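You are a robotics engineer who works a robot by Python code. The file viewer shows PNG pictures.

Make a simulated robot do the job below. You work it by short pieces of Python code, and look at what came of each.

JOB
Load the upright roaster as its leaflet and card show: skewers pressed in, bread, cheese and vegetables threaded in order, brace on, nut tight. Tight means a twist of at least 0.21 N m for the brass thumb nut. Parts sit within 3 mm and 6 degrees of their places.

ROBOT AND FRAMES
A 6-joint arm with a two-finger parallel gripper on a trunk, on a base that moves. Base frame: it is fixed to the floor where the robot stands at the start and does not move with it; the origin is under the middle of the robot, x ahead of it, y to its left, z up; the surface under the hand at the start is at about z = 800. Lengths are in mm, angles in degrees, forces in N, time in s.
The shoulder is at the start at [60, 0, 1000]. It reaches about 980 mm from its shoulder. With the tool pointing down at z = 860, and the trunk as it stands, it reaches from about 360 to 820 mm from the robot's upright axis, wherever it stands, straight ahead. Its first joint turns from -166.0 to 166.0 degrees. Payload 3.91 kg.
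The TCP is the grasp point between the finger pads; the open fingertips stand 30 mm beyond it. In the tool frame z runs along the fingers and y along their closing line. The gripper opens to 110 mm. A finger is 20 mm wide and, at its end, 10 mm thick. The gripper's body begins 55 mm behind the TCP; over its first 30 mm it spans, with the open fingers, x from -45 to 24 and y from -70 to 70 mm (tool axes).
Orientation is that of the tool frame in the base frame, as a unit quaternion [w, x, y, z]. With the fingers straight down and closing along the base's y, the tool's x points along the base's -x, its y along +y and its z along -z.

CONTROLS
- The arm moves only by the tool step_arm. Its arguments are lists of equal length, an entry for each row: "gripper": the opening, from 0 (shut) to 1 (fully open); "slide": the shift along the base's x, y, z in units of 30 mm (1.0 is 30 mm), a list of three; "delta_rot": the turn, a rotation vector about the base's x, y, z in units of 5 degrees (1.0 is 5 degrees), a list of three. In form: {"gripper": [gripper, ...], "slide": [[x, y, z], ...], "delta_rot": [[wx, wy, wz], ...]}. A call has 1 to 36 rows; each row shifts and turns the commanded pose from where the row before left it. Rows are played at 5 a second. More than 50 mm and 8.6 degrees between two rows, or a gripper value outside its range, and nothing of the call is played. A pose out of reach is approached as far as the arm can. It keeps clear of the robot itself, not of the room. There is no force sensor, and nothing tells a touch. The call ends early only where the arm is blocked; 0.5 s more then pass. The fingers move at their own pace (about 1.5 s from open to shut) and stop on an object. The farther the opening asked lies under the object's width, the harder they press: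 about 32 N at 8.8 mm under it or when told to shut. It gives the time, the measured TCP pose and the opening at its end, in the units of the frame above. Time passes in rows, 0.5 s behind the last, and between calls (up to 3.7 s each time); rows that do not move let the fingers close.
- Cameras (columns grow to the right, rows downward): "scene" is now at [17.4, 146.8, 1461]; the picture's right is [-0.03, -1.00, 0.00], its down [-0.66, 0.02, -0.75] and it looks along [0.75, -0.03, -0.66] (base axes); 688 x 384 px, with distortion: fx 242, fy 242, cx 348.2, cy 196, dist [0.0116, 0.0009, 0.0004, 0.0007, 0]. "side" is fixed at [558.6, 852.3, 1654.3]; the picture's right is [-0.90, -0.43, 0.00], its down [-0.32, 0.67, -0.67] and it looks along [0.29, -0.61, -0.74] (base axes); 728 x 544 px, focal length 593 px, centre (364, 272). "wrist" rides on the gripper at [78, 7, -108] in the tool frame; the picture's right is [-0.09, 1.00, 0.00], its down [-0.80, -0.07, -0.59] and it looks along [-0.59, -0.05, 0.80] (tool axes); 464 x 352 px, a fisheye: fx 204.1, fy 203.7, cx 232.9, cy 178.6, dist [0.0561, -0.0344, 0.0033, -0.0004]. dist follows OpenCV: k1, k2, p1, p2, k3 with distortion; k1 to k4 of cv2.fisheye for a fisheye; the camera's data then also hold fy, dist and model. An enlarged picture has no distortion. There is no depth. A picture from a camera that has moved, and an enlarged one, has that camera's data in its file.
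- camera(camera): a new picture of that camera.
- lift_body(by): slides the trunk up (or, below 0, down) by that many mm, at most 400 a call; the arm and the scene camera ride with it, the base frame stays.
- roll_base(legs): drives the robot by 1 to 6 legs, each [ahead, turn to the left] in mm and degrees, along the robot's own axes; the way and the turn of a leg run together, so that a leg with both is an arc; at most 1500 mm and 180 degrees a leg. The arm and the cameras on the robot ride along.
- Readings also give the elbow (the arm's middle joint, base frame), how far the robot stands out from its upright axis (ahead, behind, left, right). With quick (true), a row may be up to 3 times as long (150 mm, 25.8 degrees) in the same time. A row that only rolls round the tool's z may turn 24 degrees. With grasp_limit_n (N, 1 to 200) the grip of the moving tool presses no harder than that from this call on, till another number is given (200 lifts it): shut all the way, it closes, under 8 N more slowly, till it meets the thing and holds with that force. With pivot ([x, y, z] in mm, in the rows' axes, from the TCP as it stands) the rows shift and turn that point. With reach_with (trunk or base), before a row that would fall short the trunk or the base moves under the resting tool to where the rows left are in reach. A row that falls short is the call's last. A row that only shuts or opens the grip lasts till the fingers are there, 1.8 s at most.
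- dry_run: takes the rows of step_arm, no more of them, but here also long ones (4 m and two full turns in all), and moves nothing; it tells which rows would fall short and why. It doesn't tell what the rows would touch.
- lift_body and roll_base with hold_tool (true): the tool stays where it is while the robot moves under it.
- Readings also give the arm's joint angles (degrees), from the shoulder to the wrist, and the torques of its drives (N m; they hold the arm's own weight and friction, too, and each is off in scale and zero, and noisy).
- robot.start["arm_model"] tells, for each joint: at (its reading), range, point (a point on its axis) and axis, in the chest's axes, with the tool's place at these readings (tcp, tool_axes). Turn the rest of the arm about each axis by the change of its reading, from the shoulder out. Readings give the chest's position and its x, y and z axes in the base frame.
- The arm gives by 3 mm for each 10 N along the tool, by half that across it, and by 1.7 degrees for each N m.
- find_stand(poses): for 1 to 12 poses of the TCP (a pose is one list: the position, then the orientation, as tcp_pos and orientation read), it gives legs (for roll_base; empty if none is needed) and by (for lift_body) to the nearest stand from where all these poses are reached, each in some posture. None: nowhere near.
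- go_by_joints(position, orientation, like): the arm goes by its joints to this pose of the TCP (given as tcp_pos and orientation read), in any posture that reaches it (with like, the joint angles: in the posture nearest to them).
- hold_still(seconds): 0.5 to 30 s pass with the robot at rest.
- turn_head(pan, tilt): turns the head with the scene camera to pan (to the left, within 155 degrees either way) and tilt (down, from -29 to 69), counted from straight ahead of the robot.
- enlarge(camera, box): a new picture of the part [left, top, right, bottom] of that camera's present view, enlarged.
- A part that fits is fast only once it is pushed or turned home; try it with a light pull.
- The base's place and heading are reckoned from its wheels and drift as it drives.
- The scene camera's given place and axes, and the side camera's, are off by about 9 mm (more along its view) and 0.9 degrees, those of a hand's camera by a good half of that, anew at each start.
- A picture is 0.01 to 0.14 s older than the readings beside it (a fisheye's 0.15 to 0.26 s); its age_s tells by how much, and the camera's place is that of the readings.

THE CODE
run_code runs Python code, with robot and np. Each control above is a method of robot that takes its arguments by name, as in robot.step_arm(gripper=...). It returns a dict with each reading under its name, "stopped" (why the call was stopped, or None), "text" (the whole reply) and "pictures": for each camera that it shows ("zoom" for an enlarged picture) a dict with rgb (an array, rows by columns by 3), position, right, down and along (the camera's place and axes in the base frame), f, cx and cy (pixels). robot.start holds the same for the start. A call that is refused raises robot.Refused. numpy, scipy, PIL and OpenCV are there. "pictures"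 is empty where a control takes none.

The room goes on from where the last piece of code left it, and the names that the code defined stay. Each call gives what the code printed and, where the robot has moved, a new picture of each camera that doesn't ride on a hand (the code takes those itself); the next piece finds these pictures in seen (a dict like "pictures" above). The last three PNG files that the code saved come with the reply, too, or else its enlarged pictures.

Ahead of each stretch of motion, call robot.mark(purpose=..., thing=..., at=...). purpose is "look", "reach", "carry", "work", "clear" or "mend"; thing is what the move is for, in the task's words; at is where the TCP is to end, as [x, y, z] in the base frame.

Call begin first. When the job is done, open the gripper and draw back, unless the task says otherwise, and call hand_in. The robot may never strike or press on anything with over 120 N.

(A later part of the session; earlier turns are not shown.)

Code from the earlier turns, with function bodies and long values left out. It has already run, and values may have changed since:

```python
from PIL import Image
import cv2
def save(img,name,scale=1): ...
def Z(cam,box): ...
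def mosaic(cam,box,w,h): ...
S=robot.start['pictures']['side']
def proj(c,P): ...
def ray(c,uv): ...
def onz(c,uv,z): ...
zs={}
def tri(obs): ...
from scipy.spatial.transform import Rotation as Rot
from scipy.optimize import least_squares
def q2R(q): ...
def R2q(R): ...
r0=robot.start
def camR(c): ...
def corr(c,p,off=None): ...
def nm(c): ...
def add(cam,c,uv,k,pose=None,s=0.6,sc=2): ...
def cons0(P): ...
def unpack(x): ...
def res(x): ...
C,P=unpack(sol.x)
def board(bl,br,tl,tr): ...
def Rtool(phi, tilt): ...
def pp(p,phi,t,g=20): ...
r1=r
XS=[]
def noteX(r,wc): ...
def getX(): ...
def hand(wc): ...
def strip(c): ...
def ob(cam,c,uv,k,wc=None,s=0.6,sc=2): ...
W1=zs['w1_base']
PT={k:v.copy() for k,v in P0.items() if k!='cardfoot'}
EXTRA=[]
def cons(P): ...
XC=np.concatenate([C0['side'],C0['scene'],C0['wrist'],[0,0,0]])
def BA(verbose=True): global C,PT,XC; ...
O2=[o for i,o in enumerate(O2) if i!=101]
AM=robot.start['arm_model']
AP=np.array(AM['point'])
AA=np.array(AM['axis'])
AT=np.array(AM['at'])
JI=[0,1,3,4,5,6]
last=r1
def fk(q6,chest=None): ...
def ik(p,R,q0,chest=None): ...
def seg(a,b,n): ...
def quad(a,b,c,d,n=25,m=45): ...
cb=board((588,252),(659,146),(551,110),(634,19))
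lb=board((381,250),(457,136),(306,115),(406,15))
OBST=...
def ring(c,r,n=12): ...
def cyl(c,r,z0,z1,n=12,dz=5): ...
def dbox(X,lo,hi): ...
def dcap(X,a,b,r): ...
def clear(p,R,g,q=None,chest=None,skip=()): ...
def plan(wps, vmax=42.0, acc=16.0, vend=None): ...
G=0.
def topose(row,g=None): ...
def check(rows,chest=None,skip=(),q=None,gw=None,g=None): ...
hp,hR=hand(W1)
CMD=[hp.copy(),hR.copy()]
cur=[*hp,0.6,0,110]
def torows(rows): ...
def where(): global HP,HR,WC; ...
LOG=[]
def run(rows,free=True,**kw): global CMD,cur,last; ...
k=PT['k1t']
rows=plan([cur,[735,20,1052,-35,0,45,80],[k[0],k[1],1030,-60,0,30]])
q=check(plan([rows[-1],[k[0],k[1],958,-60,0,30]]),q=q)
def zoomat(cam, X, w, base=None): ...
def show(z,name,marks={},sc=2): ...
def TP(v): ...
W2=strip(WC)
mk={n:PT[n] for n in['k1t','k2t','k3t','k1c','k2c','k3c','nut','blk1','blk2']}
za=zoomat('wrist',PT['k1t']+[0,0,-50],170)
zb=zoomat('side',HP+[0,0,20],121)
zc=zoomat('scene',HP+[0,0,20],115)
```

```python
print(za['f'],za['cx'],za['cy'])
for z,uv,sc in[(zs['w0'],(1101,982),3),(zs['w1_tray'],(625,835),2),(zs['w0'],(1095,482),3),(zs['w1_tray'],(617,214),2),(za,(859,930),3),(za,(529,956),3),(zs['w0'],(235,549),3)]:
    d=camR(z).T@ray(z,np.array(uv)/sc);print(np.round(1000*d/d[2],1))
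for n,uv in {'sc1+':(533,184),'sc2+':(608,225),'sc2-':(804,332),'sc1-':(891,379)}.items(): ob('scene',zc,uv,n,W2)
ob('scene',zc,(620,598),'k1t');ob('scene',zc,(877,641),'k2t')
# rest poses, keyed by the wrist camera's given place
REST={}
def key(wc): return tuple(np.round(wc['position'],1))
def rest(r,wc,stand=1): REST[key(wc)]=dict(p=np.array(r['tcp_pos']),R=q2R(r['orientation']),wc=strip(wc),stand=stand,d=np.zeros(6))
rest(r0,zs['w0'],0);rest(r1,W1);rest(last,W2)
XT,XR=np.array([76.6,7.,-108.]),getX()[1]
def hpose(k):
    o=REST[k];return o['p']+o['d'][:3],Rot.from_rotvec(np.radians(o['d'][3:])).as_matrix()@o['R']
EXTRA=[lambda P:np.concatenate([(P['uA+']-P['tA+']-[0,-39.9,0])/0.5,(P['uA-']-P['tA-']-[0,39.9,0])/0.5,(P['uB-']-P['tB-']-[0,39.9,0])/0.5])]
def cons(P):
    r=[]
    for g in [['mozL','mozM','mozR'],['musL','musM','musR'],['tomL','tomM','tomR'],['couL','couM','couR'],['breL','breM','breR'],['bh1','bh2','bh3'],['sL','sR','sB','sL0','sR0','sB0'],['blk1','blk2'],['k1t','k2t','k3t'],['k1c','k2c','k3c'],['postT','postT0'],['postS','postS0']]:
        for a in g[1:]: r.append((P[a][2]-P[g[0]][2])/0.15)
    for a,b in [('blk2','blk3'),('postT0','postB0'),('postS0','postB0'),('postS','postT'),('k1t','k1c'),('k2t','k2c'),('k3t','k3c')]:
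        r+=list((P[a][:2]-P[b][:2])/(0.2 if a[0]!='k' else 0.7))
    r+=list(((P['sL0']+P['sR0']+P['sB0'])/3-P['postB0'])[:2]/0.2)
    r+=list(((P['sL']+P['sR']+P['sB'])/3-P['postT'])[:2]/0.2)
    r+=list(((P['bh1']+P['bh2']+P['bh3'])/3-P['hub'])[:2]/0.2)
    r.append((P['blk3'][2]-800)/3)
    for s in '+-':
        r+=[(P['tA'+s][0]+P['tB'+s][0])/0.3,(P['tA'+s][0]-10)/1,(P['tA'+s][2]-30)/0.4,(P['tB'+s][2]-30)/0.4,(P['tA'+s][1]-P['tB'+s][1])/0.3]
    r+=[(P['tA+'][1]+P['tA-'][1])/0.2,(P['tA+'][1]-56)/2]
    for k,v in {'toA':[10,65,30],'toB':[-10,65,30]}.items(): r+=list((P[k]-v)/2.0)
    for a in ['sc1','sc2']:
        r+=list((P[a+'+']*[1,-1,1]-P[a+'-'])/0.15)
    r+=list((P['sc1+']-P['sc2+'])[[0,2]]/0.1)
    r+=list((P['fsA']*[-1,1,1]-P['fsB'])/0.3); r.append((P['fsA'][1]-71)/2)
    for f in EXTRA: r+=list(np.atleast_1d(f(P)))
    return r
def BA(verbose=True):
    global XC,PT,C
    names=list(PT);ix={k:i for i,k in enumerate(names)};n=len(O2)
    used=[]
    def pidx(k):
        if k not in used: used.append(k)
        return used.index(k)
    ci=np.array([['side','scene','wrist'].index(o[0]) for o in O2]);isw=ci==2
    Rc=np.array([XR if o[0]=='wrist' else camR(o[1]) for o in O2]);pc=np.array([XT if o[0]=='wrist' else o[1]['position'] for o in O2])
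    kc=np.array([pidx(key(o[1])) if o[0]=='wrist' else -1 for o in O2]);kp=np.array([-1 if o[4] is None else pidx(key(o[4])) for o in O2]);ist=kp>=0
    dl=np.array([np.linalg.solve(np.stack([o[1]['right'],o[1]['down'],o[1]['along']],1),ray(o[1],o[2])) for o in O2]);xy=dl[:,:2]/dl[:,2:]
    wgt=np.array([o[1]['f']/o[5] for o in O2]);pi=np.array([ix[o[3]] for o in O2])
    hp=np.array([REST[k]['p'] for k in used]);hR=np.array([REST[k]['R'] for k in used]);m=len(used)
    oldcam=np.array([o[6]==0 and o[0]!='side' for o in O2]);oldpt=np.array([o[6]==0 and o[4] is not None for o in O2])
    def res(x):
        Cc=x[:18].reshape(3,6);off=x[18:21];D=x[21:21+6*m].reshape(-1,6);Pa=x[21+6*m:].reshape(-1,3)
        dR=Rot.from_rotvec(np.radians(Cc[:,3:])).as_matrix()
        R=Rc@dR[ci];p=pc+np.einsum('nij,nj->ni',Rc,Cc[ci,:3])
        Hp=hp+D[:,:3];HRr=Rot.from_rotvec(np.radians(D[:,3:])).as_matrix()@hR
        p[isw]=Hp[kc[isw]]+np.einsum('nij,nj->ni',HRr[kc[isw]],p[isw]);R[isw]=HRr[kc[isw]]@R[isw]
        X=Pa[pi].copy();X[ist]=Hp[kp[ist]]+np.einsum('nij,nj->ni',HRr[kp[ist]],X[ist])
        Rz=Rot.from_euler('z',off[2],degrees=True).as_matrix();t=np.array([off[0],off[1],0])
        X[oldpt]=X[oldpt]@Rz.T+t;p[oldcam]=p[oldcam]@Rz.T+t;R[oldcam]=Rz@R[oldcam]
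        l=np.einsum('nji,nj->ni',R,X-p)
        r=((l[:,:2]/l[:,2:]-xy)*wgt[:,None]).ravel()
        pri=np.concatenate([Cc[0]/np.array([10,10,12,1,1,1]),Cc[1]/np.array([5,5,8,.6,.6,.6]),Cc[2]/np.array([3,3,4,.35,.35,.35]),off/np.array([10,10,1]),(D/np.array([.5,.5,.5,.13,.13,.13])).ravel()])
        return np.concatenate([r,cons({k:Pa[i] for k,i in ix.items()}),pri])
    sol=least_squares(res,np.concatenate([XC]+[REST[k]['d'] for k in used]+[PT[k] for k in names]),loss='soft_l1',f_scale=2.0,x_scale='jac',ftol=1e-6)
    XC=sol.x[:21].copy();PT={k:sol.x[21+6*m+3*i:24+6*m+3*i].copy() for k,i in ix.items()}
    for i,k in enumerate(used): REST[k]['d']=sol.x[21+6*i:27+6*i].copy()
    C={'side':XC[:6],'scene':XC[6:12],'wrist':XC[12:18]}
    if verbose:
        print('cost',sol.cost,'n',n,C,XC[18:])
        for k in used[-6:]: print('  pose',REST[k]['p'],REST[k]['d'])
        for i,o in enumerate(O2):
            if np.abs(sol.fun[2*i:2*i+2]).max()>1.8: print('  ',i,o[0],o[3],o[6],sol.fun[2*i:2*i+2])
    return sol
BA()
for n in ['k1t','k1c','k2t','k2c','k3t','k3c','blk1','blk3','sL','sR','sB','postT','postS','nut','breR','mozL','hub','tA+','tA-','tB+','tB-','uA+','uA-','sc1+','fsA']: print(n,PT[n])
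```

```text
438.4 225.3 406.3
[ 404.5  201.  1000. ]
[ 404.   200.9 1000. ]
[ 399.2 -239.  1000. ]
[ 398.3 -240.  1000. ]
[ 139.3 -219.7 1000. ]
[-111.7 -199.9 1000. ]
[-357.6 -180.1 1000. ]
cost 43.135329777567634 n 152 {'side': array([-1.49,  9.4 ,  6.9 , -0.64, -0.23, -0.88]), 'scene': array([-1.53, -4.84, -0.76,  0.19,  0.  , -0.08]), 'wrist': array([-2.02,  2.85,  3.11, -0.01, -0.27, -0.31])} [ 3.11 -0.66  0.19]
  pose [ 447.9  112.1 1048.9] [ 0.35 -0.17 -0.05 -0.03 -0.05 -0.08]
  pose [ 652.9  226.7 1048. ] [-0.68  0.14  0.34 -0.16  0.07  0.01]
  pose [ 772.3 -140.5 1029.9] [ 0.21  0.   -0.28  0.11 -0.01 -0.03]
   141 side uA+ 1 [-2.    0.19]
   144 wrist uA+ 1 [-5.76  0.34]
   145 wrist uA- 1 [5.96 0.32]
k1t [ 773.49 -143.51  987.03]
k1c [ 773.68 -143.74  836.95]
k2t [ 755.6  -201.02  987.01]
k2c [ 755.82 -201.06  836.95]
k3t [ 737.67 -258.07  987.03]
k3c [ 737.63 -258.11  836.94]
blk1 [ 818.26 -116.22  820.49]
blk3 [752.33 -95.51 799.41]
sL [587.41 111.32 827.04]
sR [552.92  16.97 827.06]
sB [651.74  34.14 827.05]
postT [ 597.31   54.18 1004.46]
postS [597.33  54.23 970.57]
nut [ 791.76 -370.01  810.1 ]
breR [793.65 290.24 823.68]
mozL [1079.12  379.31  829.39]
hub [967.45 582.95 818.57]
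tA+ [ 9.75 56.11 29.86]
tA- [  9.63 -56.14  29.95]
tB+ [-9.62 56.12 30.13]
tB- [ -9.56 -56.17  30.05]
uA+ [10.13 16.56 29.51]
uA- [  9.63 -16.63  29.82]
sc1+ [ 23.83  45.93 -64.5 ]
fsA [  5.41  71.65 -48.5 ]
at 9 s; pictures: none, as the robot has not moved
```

```python
rr=robot.camera(camera='wrist');print(rr['text']);w=rr['pictures']['wrist'];print(strip(w));print(W2)
zd=zoomat('wrist',PT['k1t']+[0,0,-50],170);show(zd,'a.png',{},3);print(strip(zd))
```

```text
taken
{'position': array([ 740.6,  -69.9, 1139.2]), 'right': array([ 0.91,  0.42, -0.  ]), 'down': array([ 0.34, -0.73,  0.6 ]), 'along': array([ 0.25, -0.54, -0.8 ]), 'f': 204.1, 'cx': 232.9, 'cy': 178.6, 'fy': 203.7, 'dist': array([ 0.06, -0.03,  0.  , -0.  ]), 'model': 'fisheye', 'age_s': 0.234}
{'position': array([ 740.6,  -69.9, 1139.2]), 'right': array([ 0.91,  0.42, -0.  ]), 'down': array([ 0.34, -0.73,  0.6 ]), 'along': array([ 0.25, -0.54, -0.8 ]), 'f': 204.1, 'cx': 232.9, 'cy': 178.6, 'fy': 203.7, 'dist': array([ 0.06, -0.03,  0.  , -0.  ]), 'model': 'fisheye', 'age_s': 0.234}
{'position': array([ 740.6,  -69.9, 1139.2]), 'right': array([ 0.91,  0.42, -0.  ]), 'down': array([ 0.34, -0.73,  0.6 ]), 'along': array([ 0.25, -0.54, -0.8 ]), 'f': 443.6, 'cx': 225.2, 'cy': 395.8, 'age_s': 0.234, 'cam': 'wrist'}
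at 9 s; pictures: a.png
```

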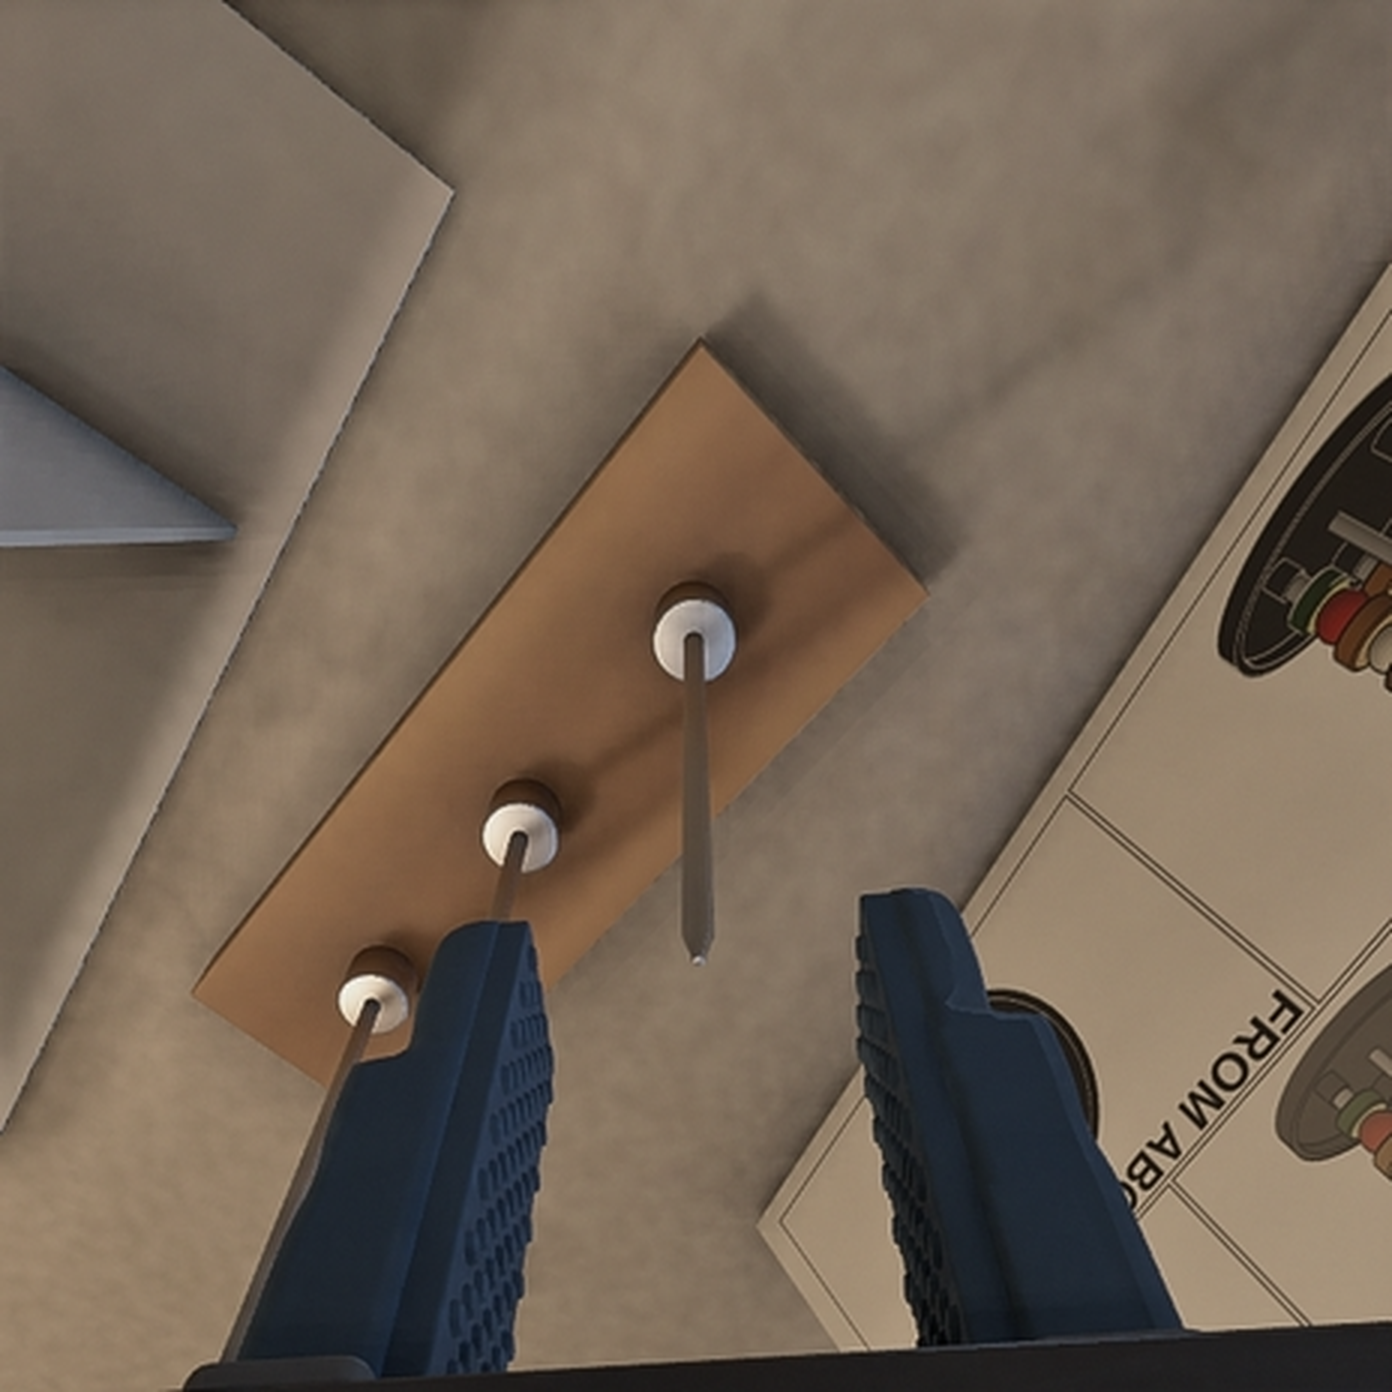

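```python
last=robot.hold_still(seconds=0.5);print(last['text'])
where();print(WC['position'])
za=zoomat('wrist',PT['k1t']+[0,0,-50],170);show(za,'a.png',{},3);print(strip(za))
zb2=zoomat('side',HP+[0,0,20],121);show(zb2,'b.png',{});print(zb2['cx'],zb2['cy'],zb['cx'],zb['cy'])
```

```text
time_s: 9.8
tcp_pos: [772.4, -140.5, 1029.8]
orientation: [0.001, 0.499, 0.867, -0.002]
grip_width: 30.1
joint angles: [26.8, 26.1, 0.0, 86.5, -0.2, 67.3, 33.6]
joint torques: [-1.53, -24.52, 0.42, -10.81, 0.16, 0.03, 0.05]
elbow: [450.3, 18.1, 1344.1]
trunk travel left (down, up): [-425.0, 185.0]
robot x, y, heading: [205.6, 109.9, 0.6]
stands out: [626.0, 260.0, 263.0, 308.0]
chest position: [205.0, 111.4, 1000.8]
chest axes: [[1.0, 0.0083, -0.0002], [-0.0083, 1.0, 0.0], [0.0002, 0.0, 1.0]]
head pan, tilt: [-2.0, 41.2]
[ 740.6  -69.9 1139.1]
{'position': array([ 740.6,  -69.9, 1139.1]), 'right': array([ 0.91,  0.42, -0.  ]), 'down': array([ 0.34, -0.73,  0.6 ]), 'along': array([ 0.25, -0.54, -0.8 ]), 'f': 443.6, 'cx': 225.2, 'cy': 395.8, 'age_s': 0.246, 'cam': 'wrist'}
-415.1 1397.1 -415.1 1415.1
at 10 s; pictures: scene, side, a.png, b.png
```

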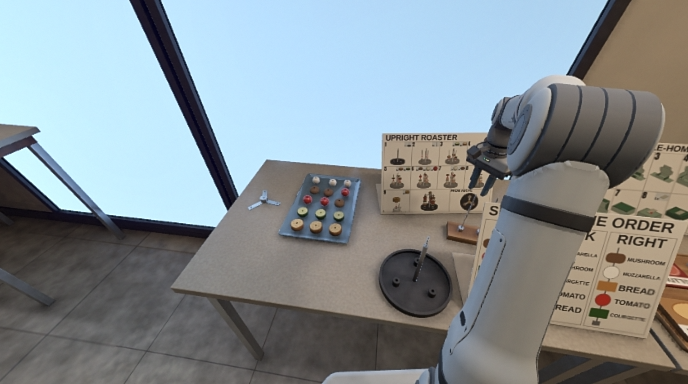

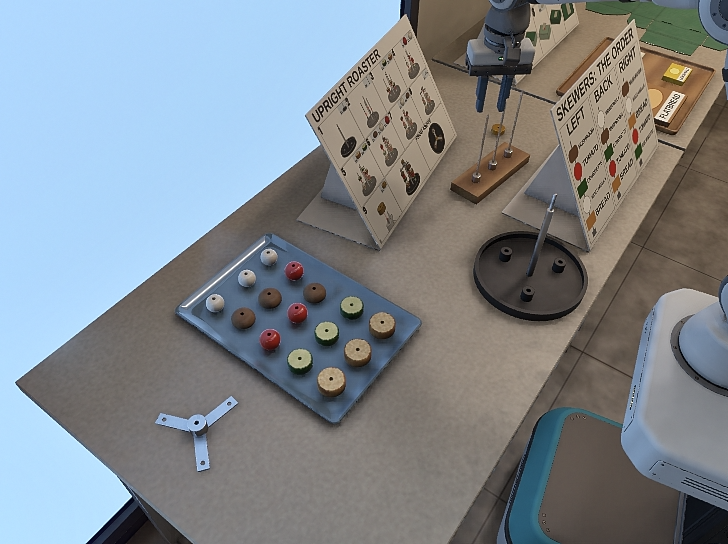

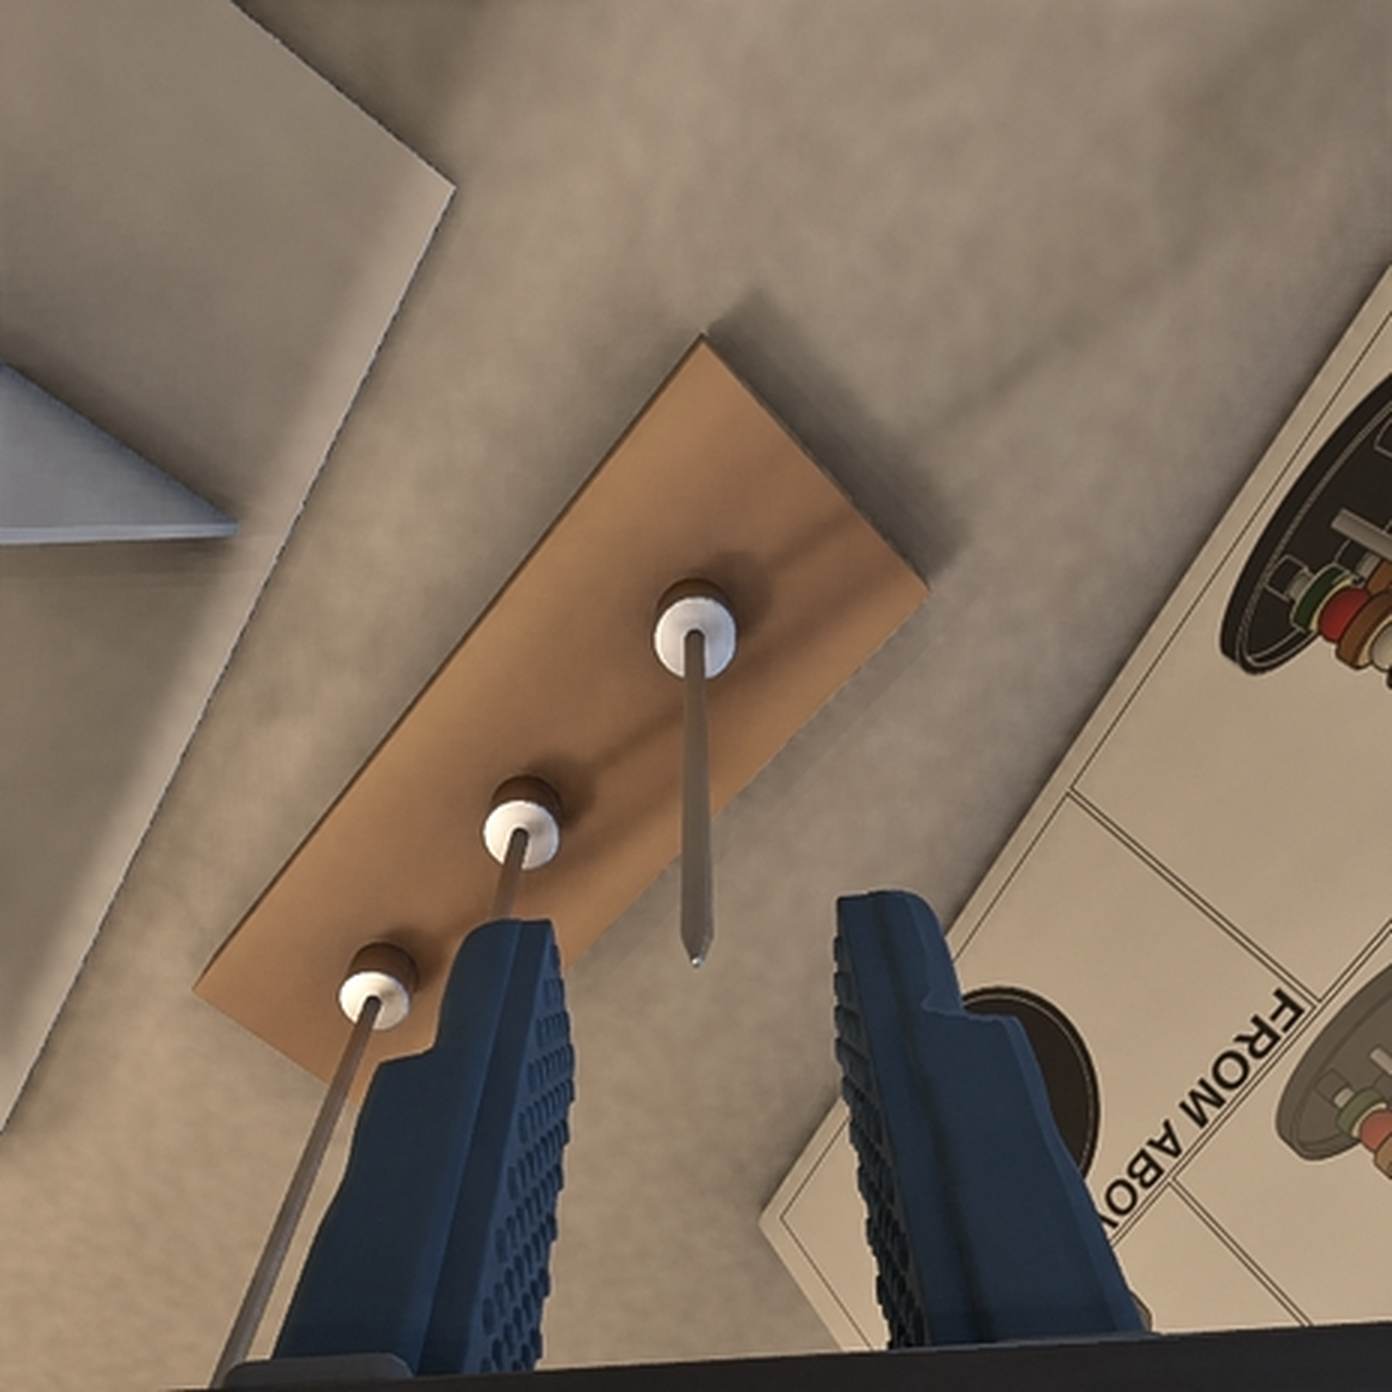

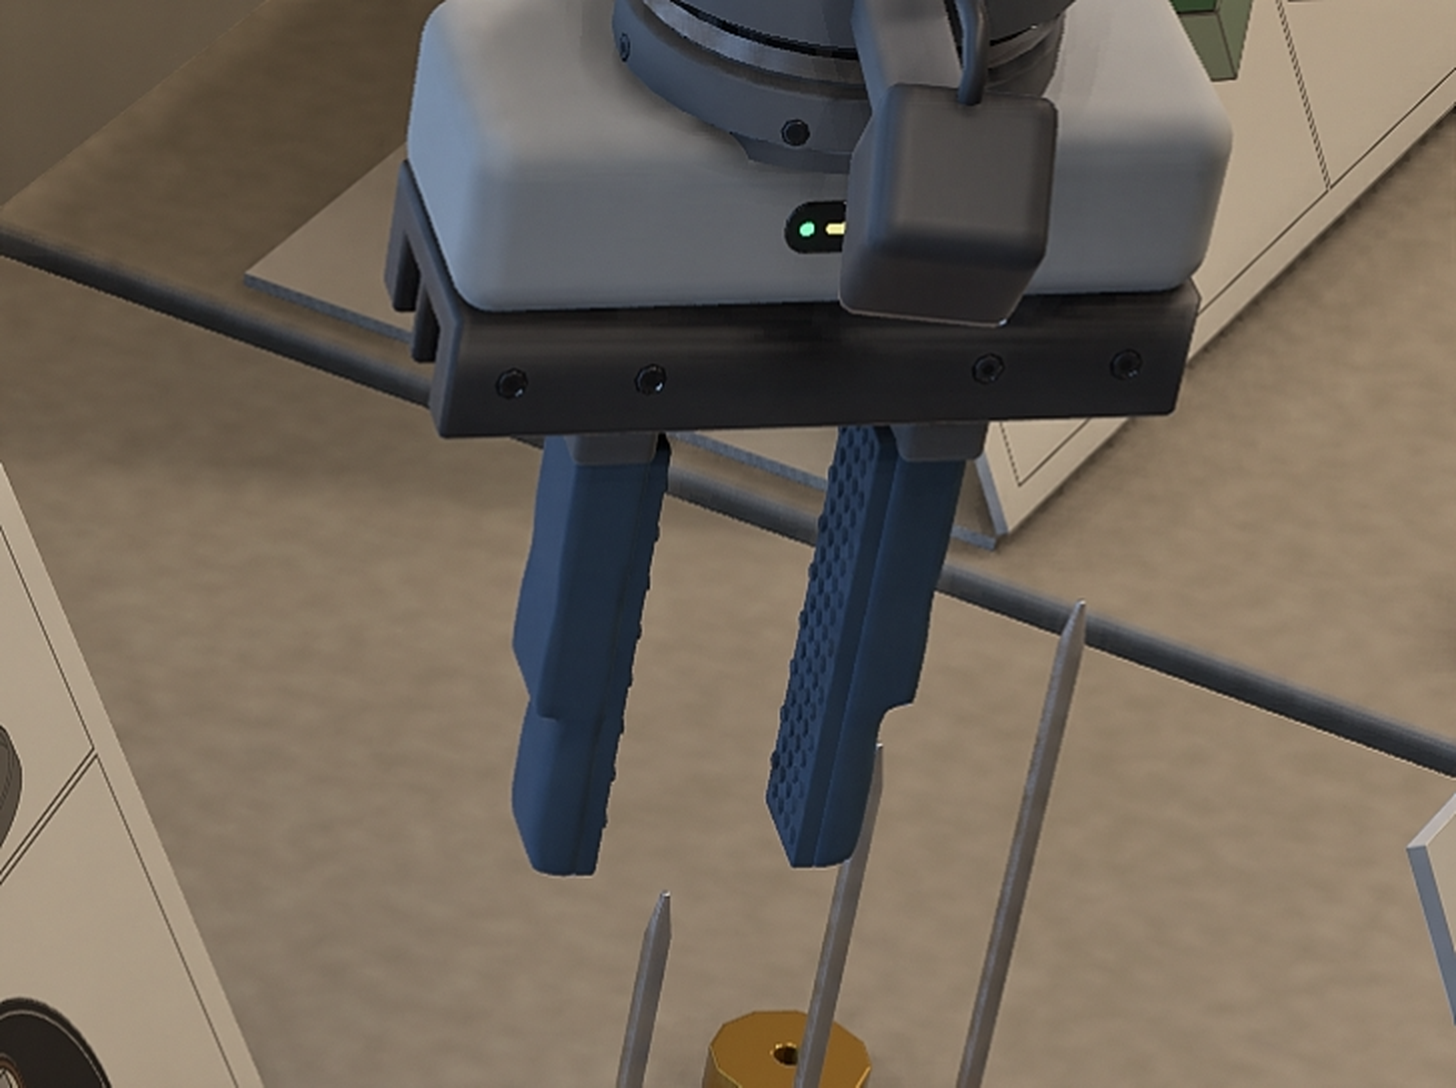

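```python
O2=[o for o in O2 if not(o[0]=='wrist' and key(o[1])==key(W2))]
zz=dict(za);zz['position']=W2['position']
for n,uv in dict(k1t=(696,962),k1c=(695,637),k2c=(521,834),k3c=(374,1000),blk1=(930,591),blk2=(703,340)).items(): ob('wrist',zz,uv,n,sc=3,s=0.6)
ob('wrist',zz,(838,898),'uA+',W2,1,3);ob('wrist',zz,(551,921),'uA-',W2,1,3)
ob('side',zb2,(786,1054),'nut')
BA()
for n in ['k1t','k1c','k2t','k2c','k3t','k3c','blk1','blk3','sL','sR','sB','postT','postS','nut','breR','mozL','hub','tA+','uA+','uA-','sc1+','fsA']: print(n,PT[n])
def where():
    global WC,HP,HR
    WC=strip(robot.camera(camera='wrist')['pictures']['wrist']);HP,HR=np.array(last['tcp_pos']),q2R(last['orientation'])
    if key(WC) not in REST: rest(last,WC)
    HP,HR=hpose(key(WC));return HP,HR
def cc(z,cam=None):
    cam=cam or z['cam']
    if cam!='wrist': return corr(z,C[cam])
    p,R=hpose(key(z));d=strip(z);M=R@XR;d.update(position=p+R@XT,right=M[:,0],down=M[:,1],along=M[:,2]);return corr(d,C['wrist'])
def zoomat(cam,X,w):
    c=robot.camera(camera=cam)['pictures'][cam]
    H,Wd=c['rgb'].shape[:2];u=proj(cc(c,cam),X);h=w*H/Wd if cam!='wrist' else w
    x0=int(np.clip(u[0]-w/2,0,Wd-w));y0=int(np.clip(u[1]-h/2,0,H-h))
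    z=Z(cam,[x0,y0,x0+int(w),y0+int(h)]);z['cam']=cam;return z
def show(z,name,marks={},sc=2):
    im=np.array(Image.fromarray(z['rgb']).resize((z['rgb'].shape[1]*sc,z['rgb'].shape[0]*sc),Image.LANCZOS));cz=cc(z);t=[]
    for n,X in marks.items():
        u=proj(cz,X)*sc
        if 0<u[0]<im.shape[1] and 0<u[1]<im.shape[0]:
            t.append(f'{n} ({u[0]:.1f},{u[1]:.1f})');x,y=int(u[0]),int(u[1])
            for dx,dy in((1,0),(-1,0),(0,1),(0,-1)): cv2.line(im,(x+dx*20,y+dy*20),(x+dx*30,y+dy*30),(0,255,0),1)
    print(name,'; '.join(t));Image.fromarray(im).save(name)
def run(rows,settle=0,**kw):
    global CMD,cur,last
    rows=np.array(list(rows)+[rows[-1]]*settle,float)
    for i in range(0,len(rows),36):
        a,end=torows(rows[i:i+36]);last=robot.step_arm(**a,**kw);CMD=end;cur=list(rows[i:i+36][-1])
        if last['stopped']: print('STOPPED',last['text']);break
    where();LOG.append((CMD,HP,HR,last['joint angles'],last['joint torques']))
    print('t',last['time_s'],'hand',HP,'err',HP-CMD[0],'rot',np.degrees(Rot.from_matrix(HR@CMD[1].T).as_rotvec()),'grip',last['grip_width'],'q',last['joint angles'],'tq',last['joint torques'])
    return last
where();print(HP-CMD[0],np.degrees(Rot.from_matrix(HR@CMD[1].T).as_rotvec()))
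```

```text
cost 21.649804019090535 n 153 {'side': array([-1.27,  9.26,  7.78, -0.64, -0.23, -0.88]), 'scene': array([-1.51, -4.73, -0.24,  0.2 ,  0.01, -0.08]), 'wrist': array([-1.99,  2.69,  3.09, -0.08, -0.29, -0.32])} [ 3.29 -0.52  0.19]
  pose [ 447.9  112.1 1048.9] [ 0.35 -0.2  -0.03 -0.02 -0.02 -0.08]
  pose [ 652.9  226.7 1048. ] [-0.64  0.11  0.29 -0.14  0.11  0.02]
  pose [ 772.3 -140.5 1029.9] [ 0.18  0.06 -0.26  0.02 -0.03 -0.04]
k1t [ 773.44 -143.58  987.05]
k1c [ 773.54 -143.42  837.25]
k2t [ 755.52 -200.75  987.05]
k2c [ 755.71 -200.54  837.25]
k3t [ 737.61 -257.77  987.06]
k3c [ 737.61 -257.63  837.24]
blk1 [ 818.15 -116.01  820.81]
blk3 [752.21 -95.17 799.81]
sL [587.49 111.37 827.33]
sR [553.04  17.12 827.34]
sB [651.76  34.26 827.34]
postT [ 597.37   54.29 1004.55]
postS [597.4   54.34 970.7 ]
nut [ 792.3  -370.96  809.46]
breR [793.53 290.12 824.01]
mozL [1078.7   379.08  829.76]
hub [967.16 582.51 818.93]
tA+ [ 9.63 55.96 29.96]
uA+ [ 9.74 15.9  29.84]
uA- [  9.67 -16.03  29.78]
sc1+ [ 23.95  45.88 -64.53]
fsA [  5.42  71.35 -48.33]
[-0.12 -0.81 -0.2 ] [-0.26  0.02  0.16]
at 10 s; pictures: none, as the robot has not moved
```

```python
def resync(f=1.0,fr=1.0):
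    global CMD
    CMD=[CMD[0]+f*(HP-CMD[0]),Rot.from_rotvec(fr*Rot.from_matrix(HR@CMD[1].T).as_rotvec()).as_matrix()@CMD[1]]
resync(0.8,0.7)
k=(PT['k1t']+PT['k1c'])/2
rows=plan([cur,[k[0],k[1],959,-60,0,16,0,30]])
robot.mark(purpose='reach',thing='first skewer',at=[float(k[0]),float(k[1]),959])
run(list(rows)+[list(rows[-1][:5])+[16],list(rows[-1][:5])+[0]],settle=1)
za=zoomat('wrist',TP([0,0,50]),130);show(za,'a.png',{'c':PT['k1c'],'ax':TP([0,0,30])},2)
```

```text
t 12.1 hand [ 773.5 -143.8  959.4] err [ 0.01 -0.3   0.4 ] rot [0.31 0.08 0.25] grip 3.5 q [27.2, 30.5, 0.0, 91.1, 0.3, 58.7, 33.0] tq [-1.66, -25.36, 0.35, -10.33, 0.19, 0.0, 0.06]
a.png c (460.7,326.9); ax (463.8,574.0)
at 12 s; pictures: scene, side, a.png
```

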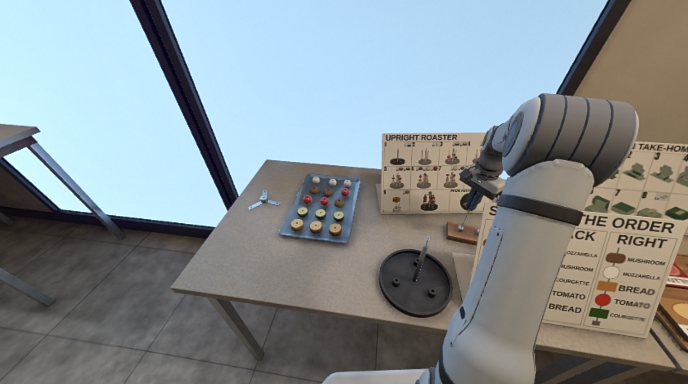

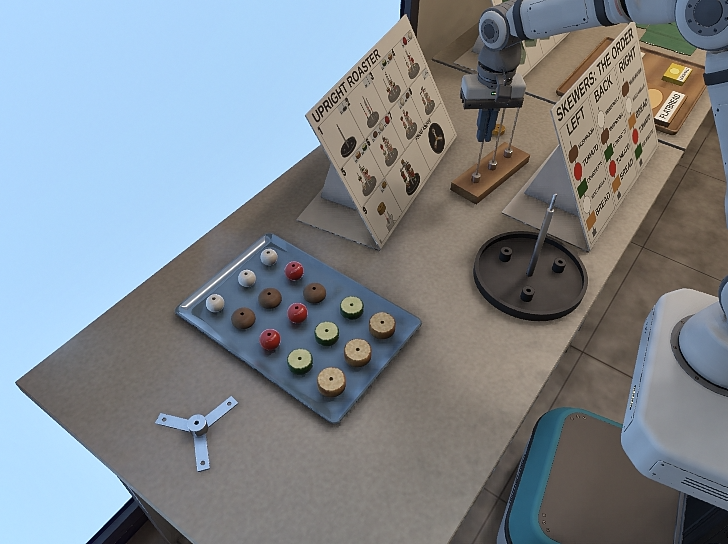

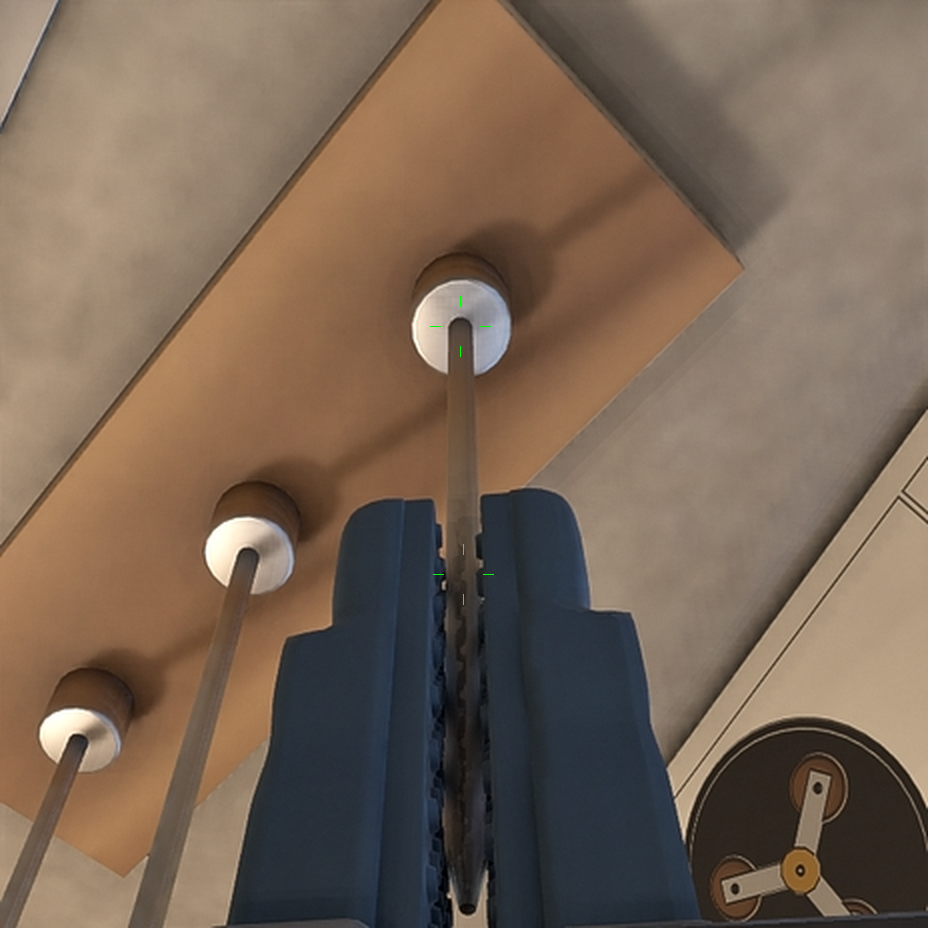

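```python
for n,uv in dict(k1c=(461,327),k2c=(249,555),k3c=(78,740),blk1=(744,266)).items(): ob('wrist',za,uv,n,s=0.8)
del OBST['k1']
s=PT['sR']
wp=[cur,[cur[0],cur[1],985,-60,0,0,0,14],[cur[0],cur[1],1035,-60,0,0,35],[725,-5,1040,-45,0,0,60],[s[0],s[1]-5,1035,-20,0,0,25],[s[0],s[1],995,-20,0,0]]
rows=plan(wp);check(rows)
print(robot.dry_run(**torows(rows)[0])['text'])
print(min(np.linalg.norm(r[:2]-PT['postT'][:2]) for r in rows))
```

```text
17 rows; joints [16. -9. 87. -0. 51.  2.] [ 27.  30. 135.   0.  67.  33.] maxstep [3. 4. 5. 0. 4. 5.] {'card': (39.6, 'body', 9), 'post': (33.6, 'finger', 12), 'k2': (34.0, 'finger', 0)}
every row is in reach
46.363794478175585
at 12 s; pictures: scene, side
```

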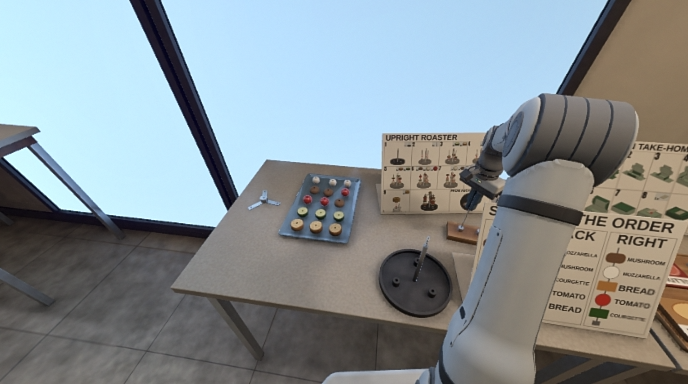

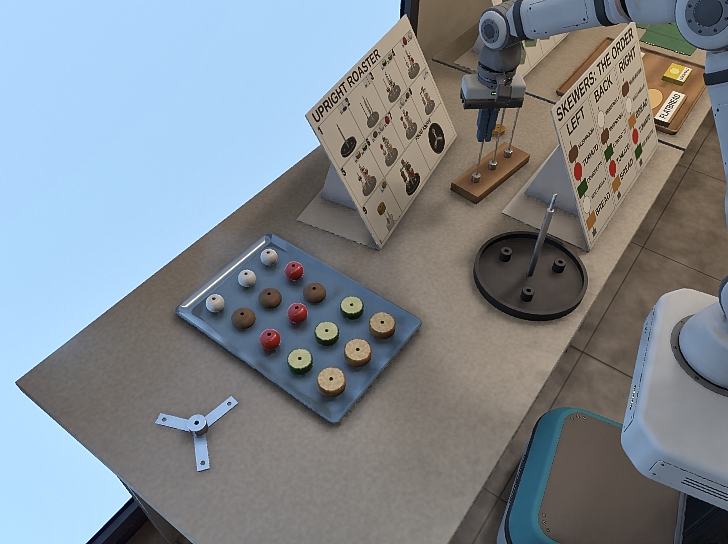

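```python
robot.mark(purpose='carry',thing='first skewer to the right socket',at=[float(s[0]),float(s[1]),965])
run(rows,settle=1)
mk={'sR':PT['sR'],'sL':PT['sL'],'sB':PT['sB'],'postT':PT['postT'],'col':TP([0,0,122]),'ax':TP([0,0,152])}
za=zoomat('wrist',TP([0,0,140]),150);show(za,'a.png',mk,3)
zb=zoomat('side',PT['sR']+[20,30,20],121);show(zb,'b.png',mk)
zc=zoomat('scene',PT['sR']+[10,20,60],115);show(zc,'c.png',mk)
```

```text
t 16.1 hand [554.3  16.9 995.2] err [ 1.26 -0.22  0.2 ] rot [ 0.15  0.21 -0.51] grip 3.5 q [18.7, -6.7, 0.0, 135.3, 0.1, 51.5, 2.2] tq [-1.52, -8.58, 0.42, -9.31, 0.2, -0.07, 0.07]
a.png sR (693.7,769.9); sL (1278.1,713.1); sB (970.7,1181.8); col (697.7,856.7); ax (696.9,799.1)
b.png sR (881.8,553.8); sL (499.4,895.5); sB (235.2,420.3); col (953.8,346.8); ax (903.2,483.4)
c.png sR (738.8,569.1); sL (308.3,442.4); sB (562.4,206.9); col (784.6,462.4); ax (753.0,531.5)
at 16 s; pictures: scene, side, a.png, b.png, c.png
```

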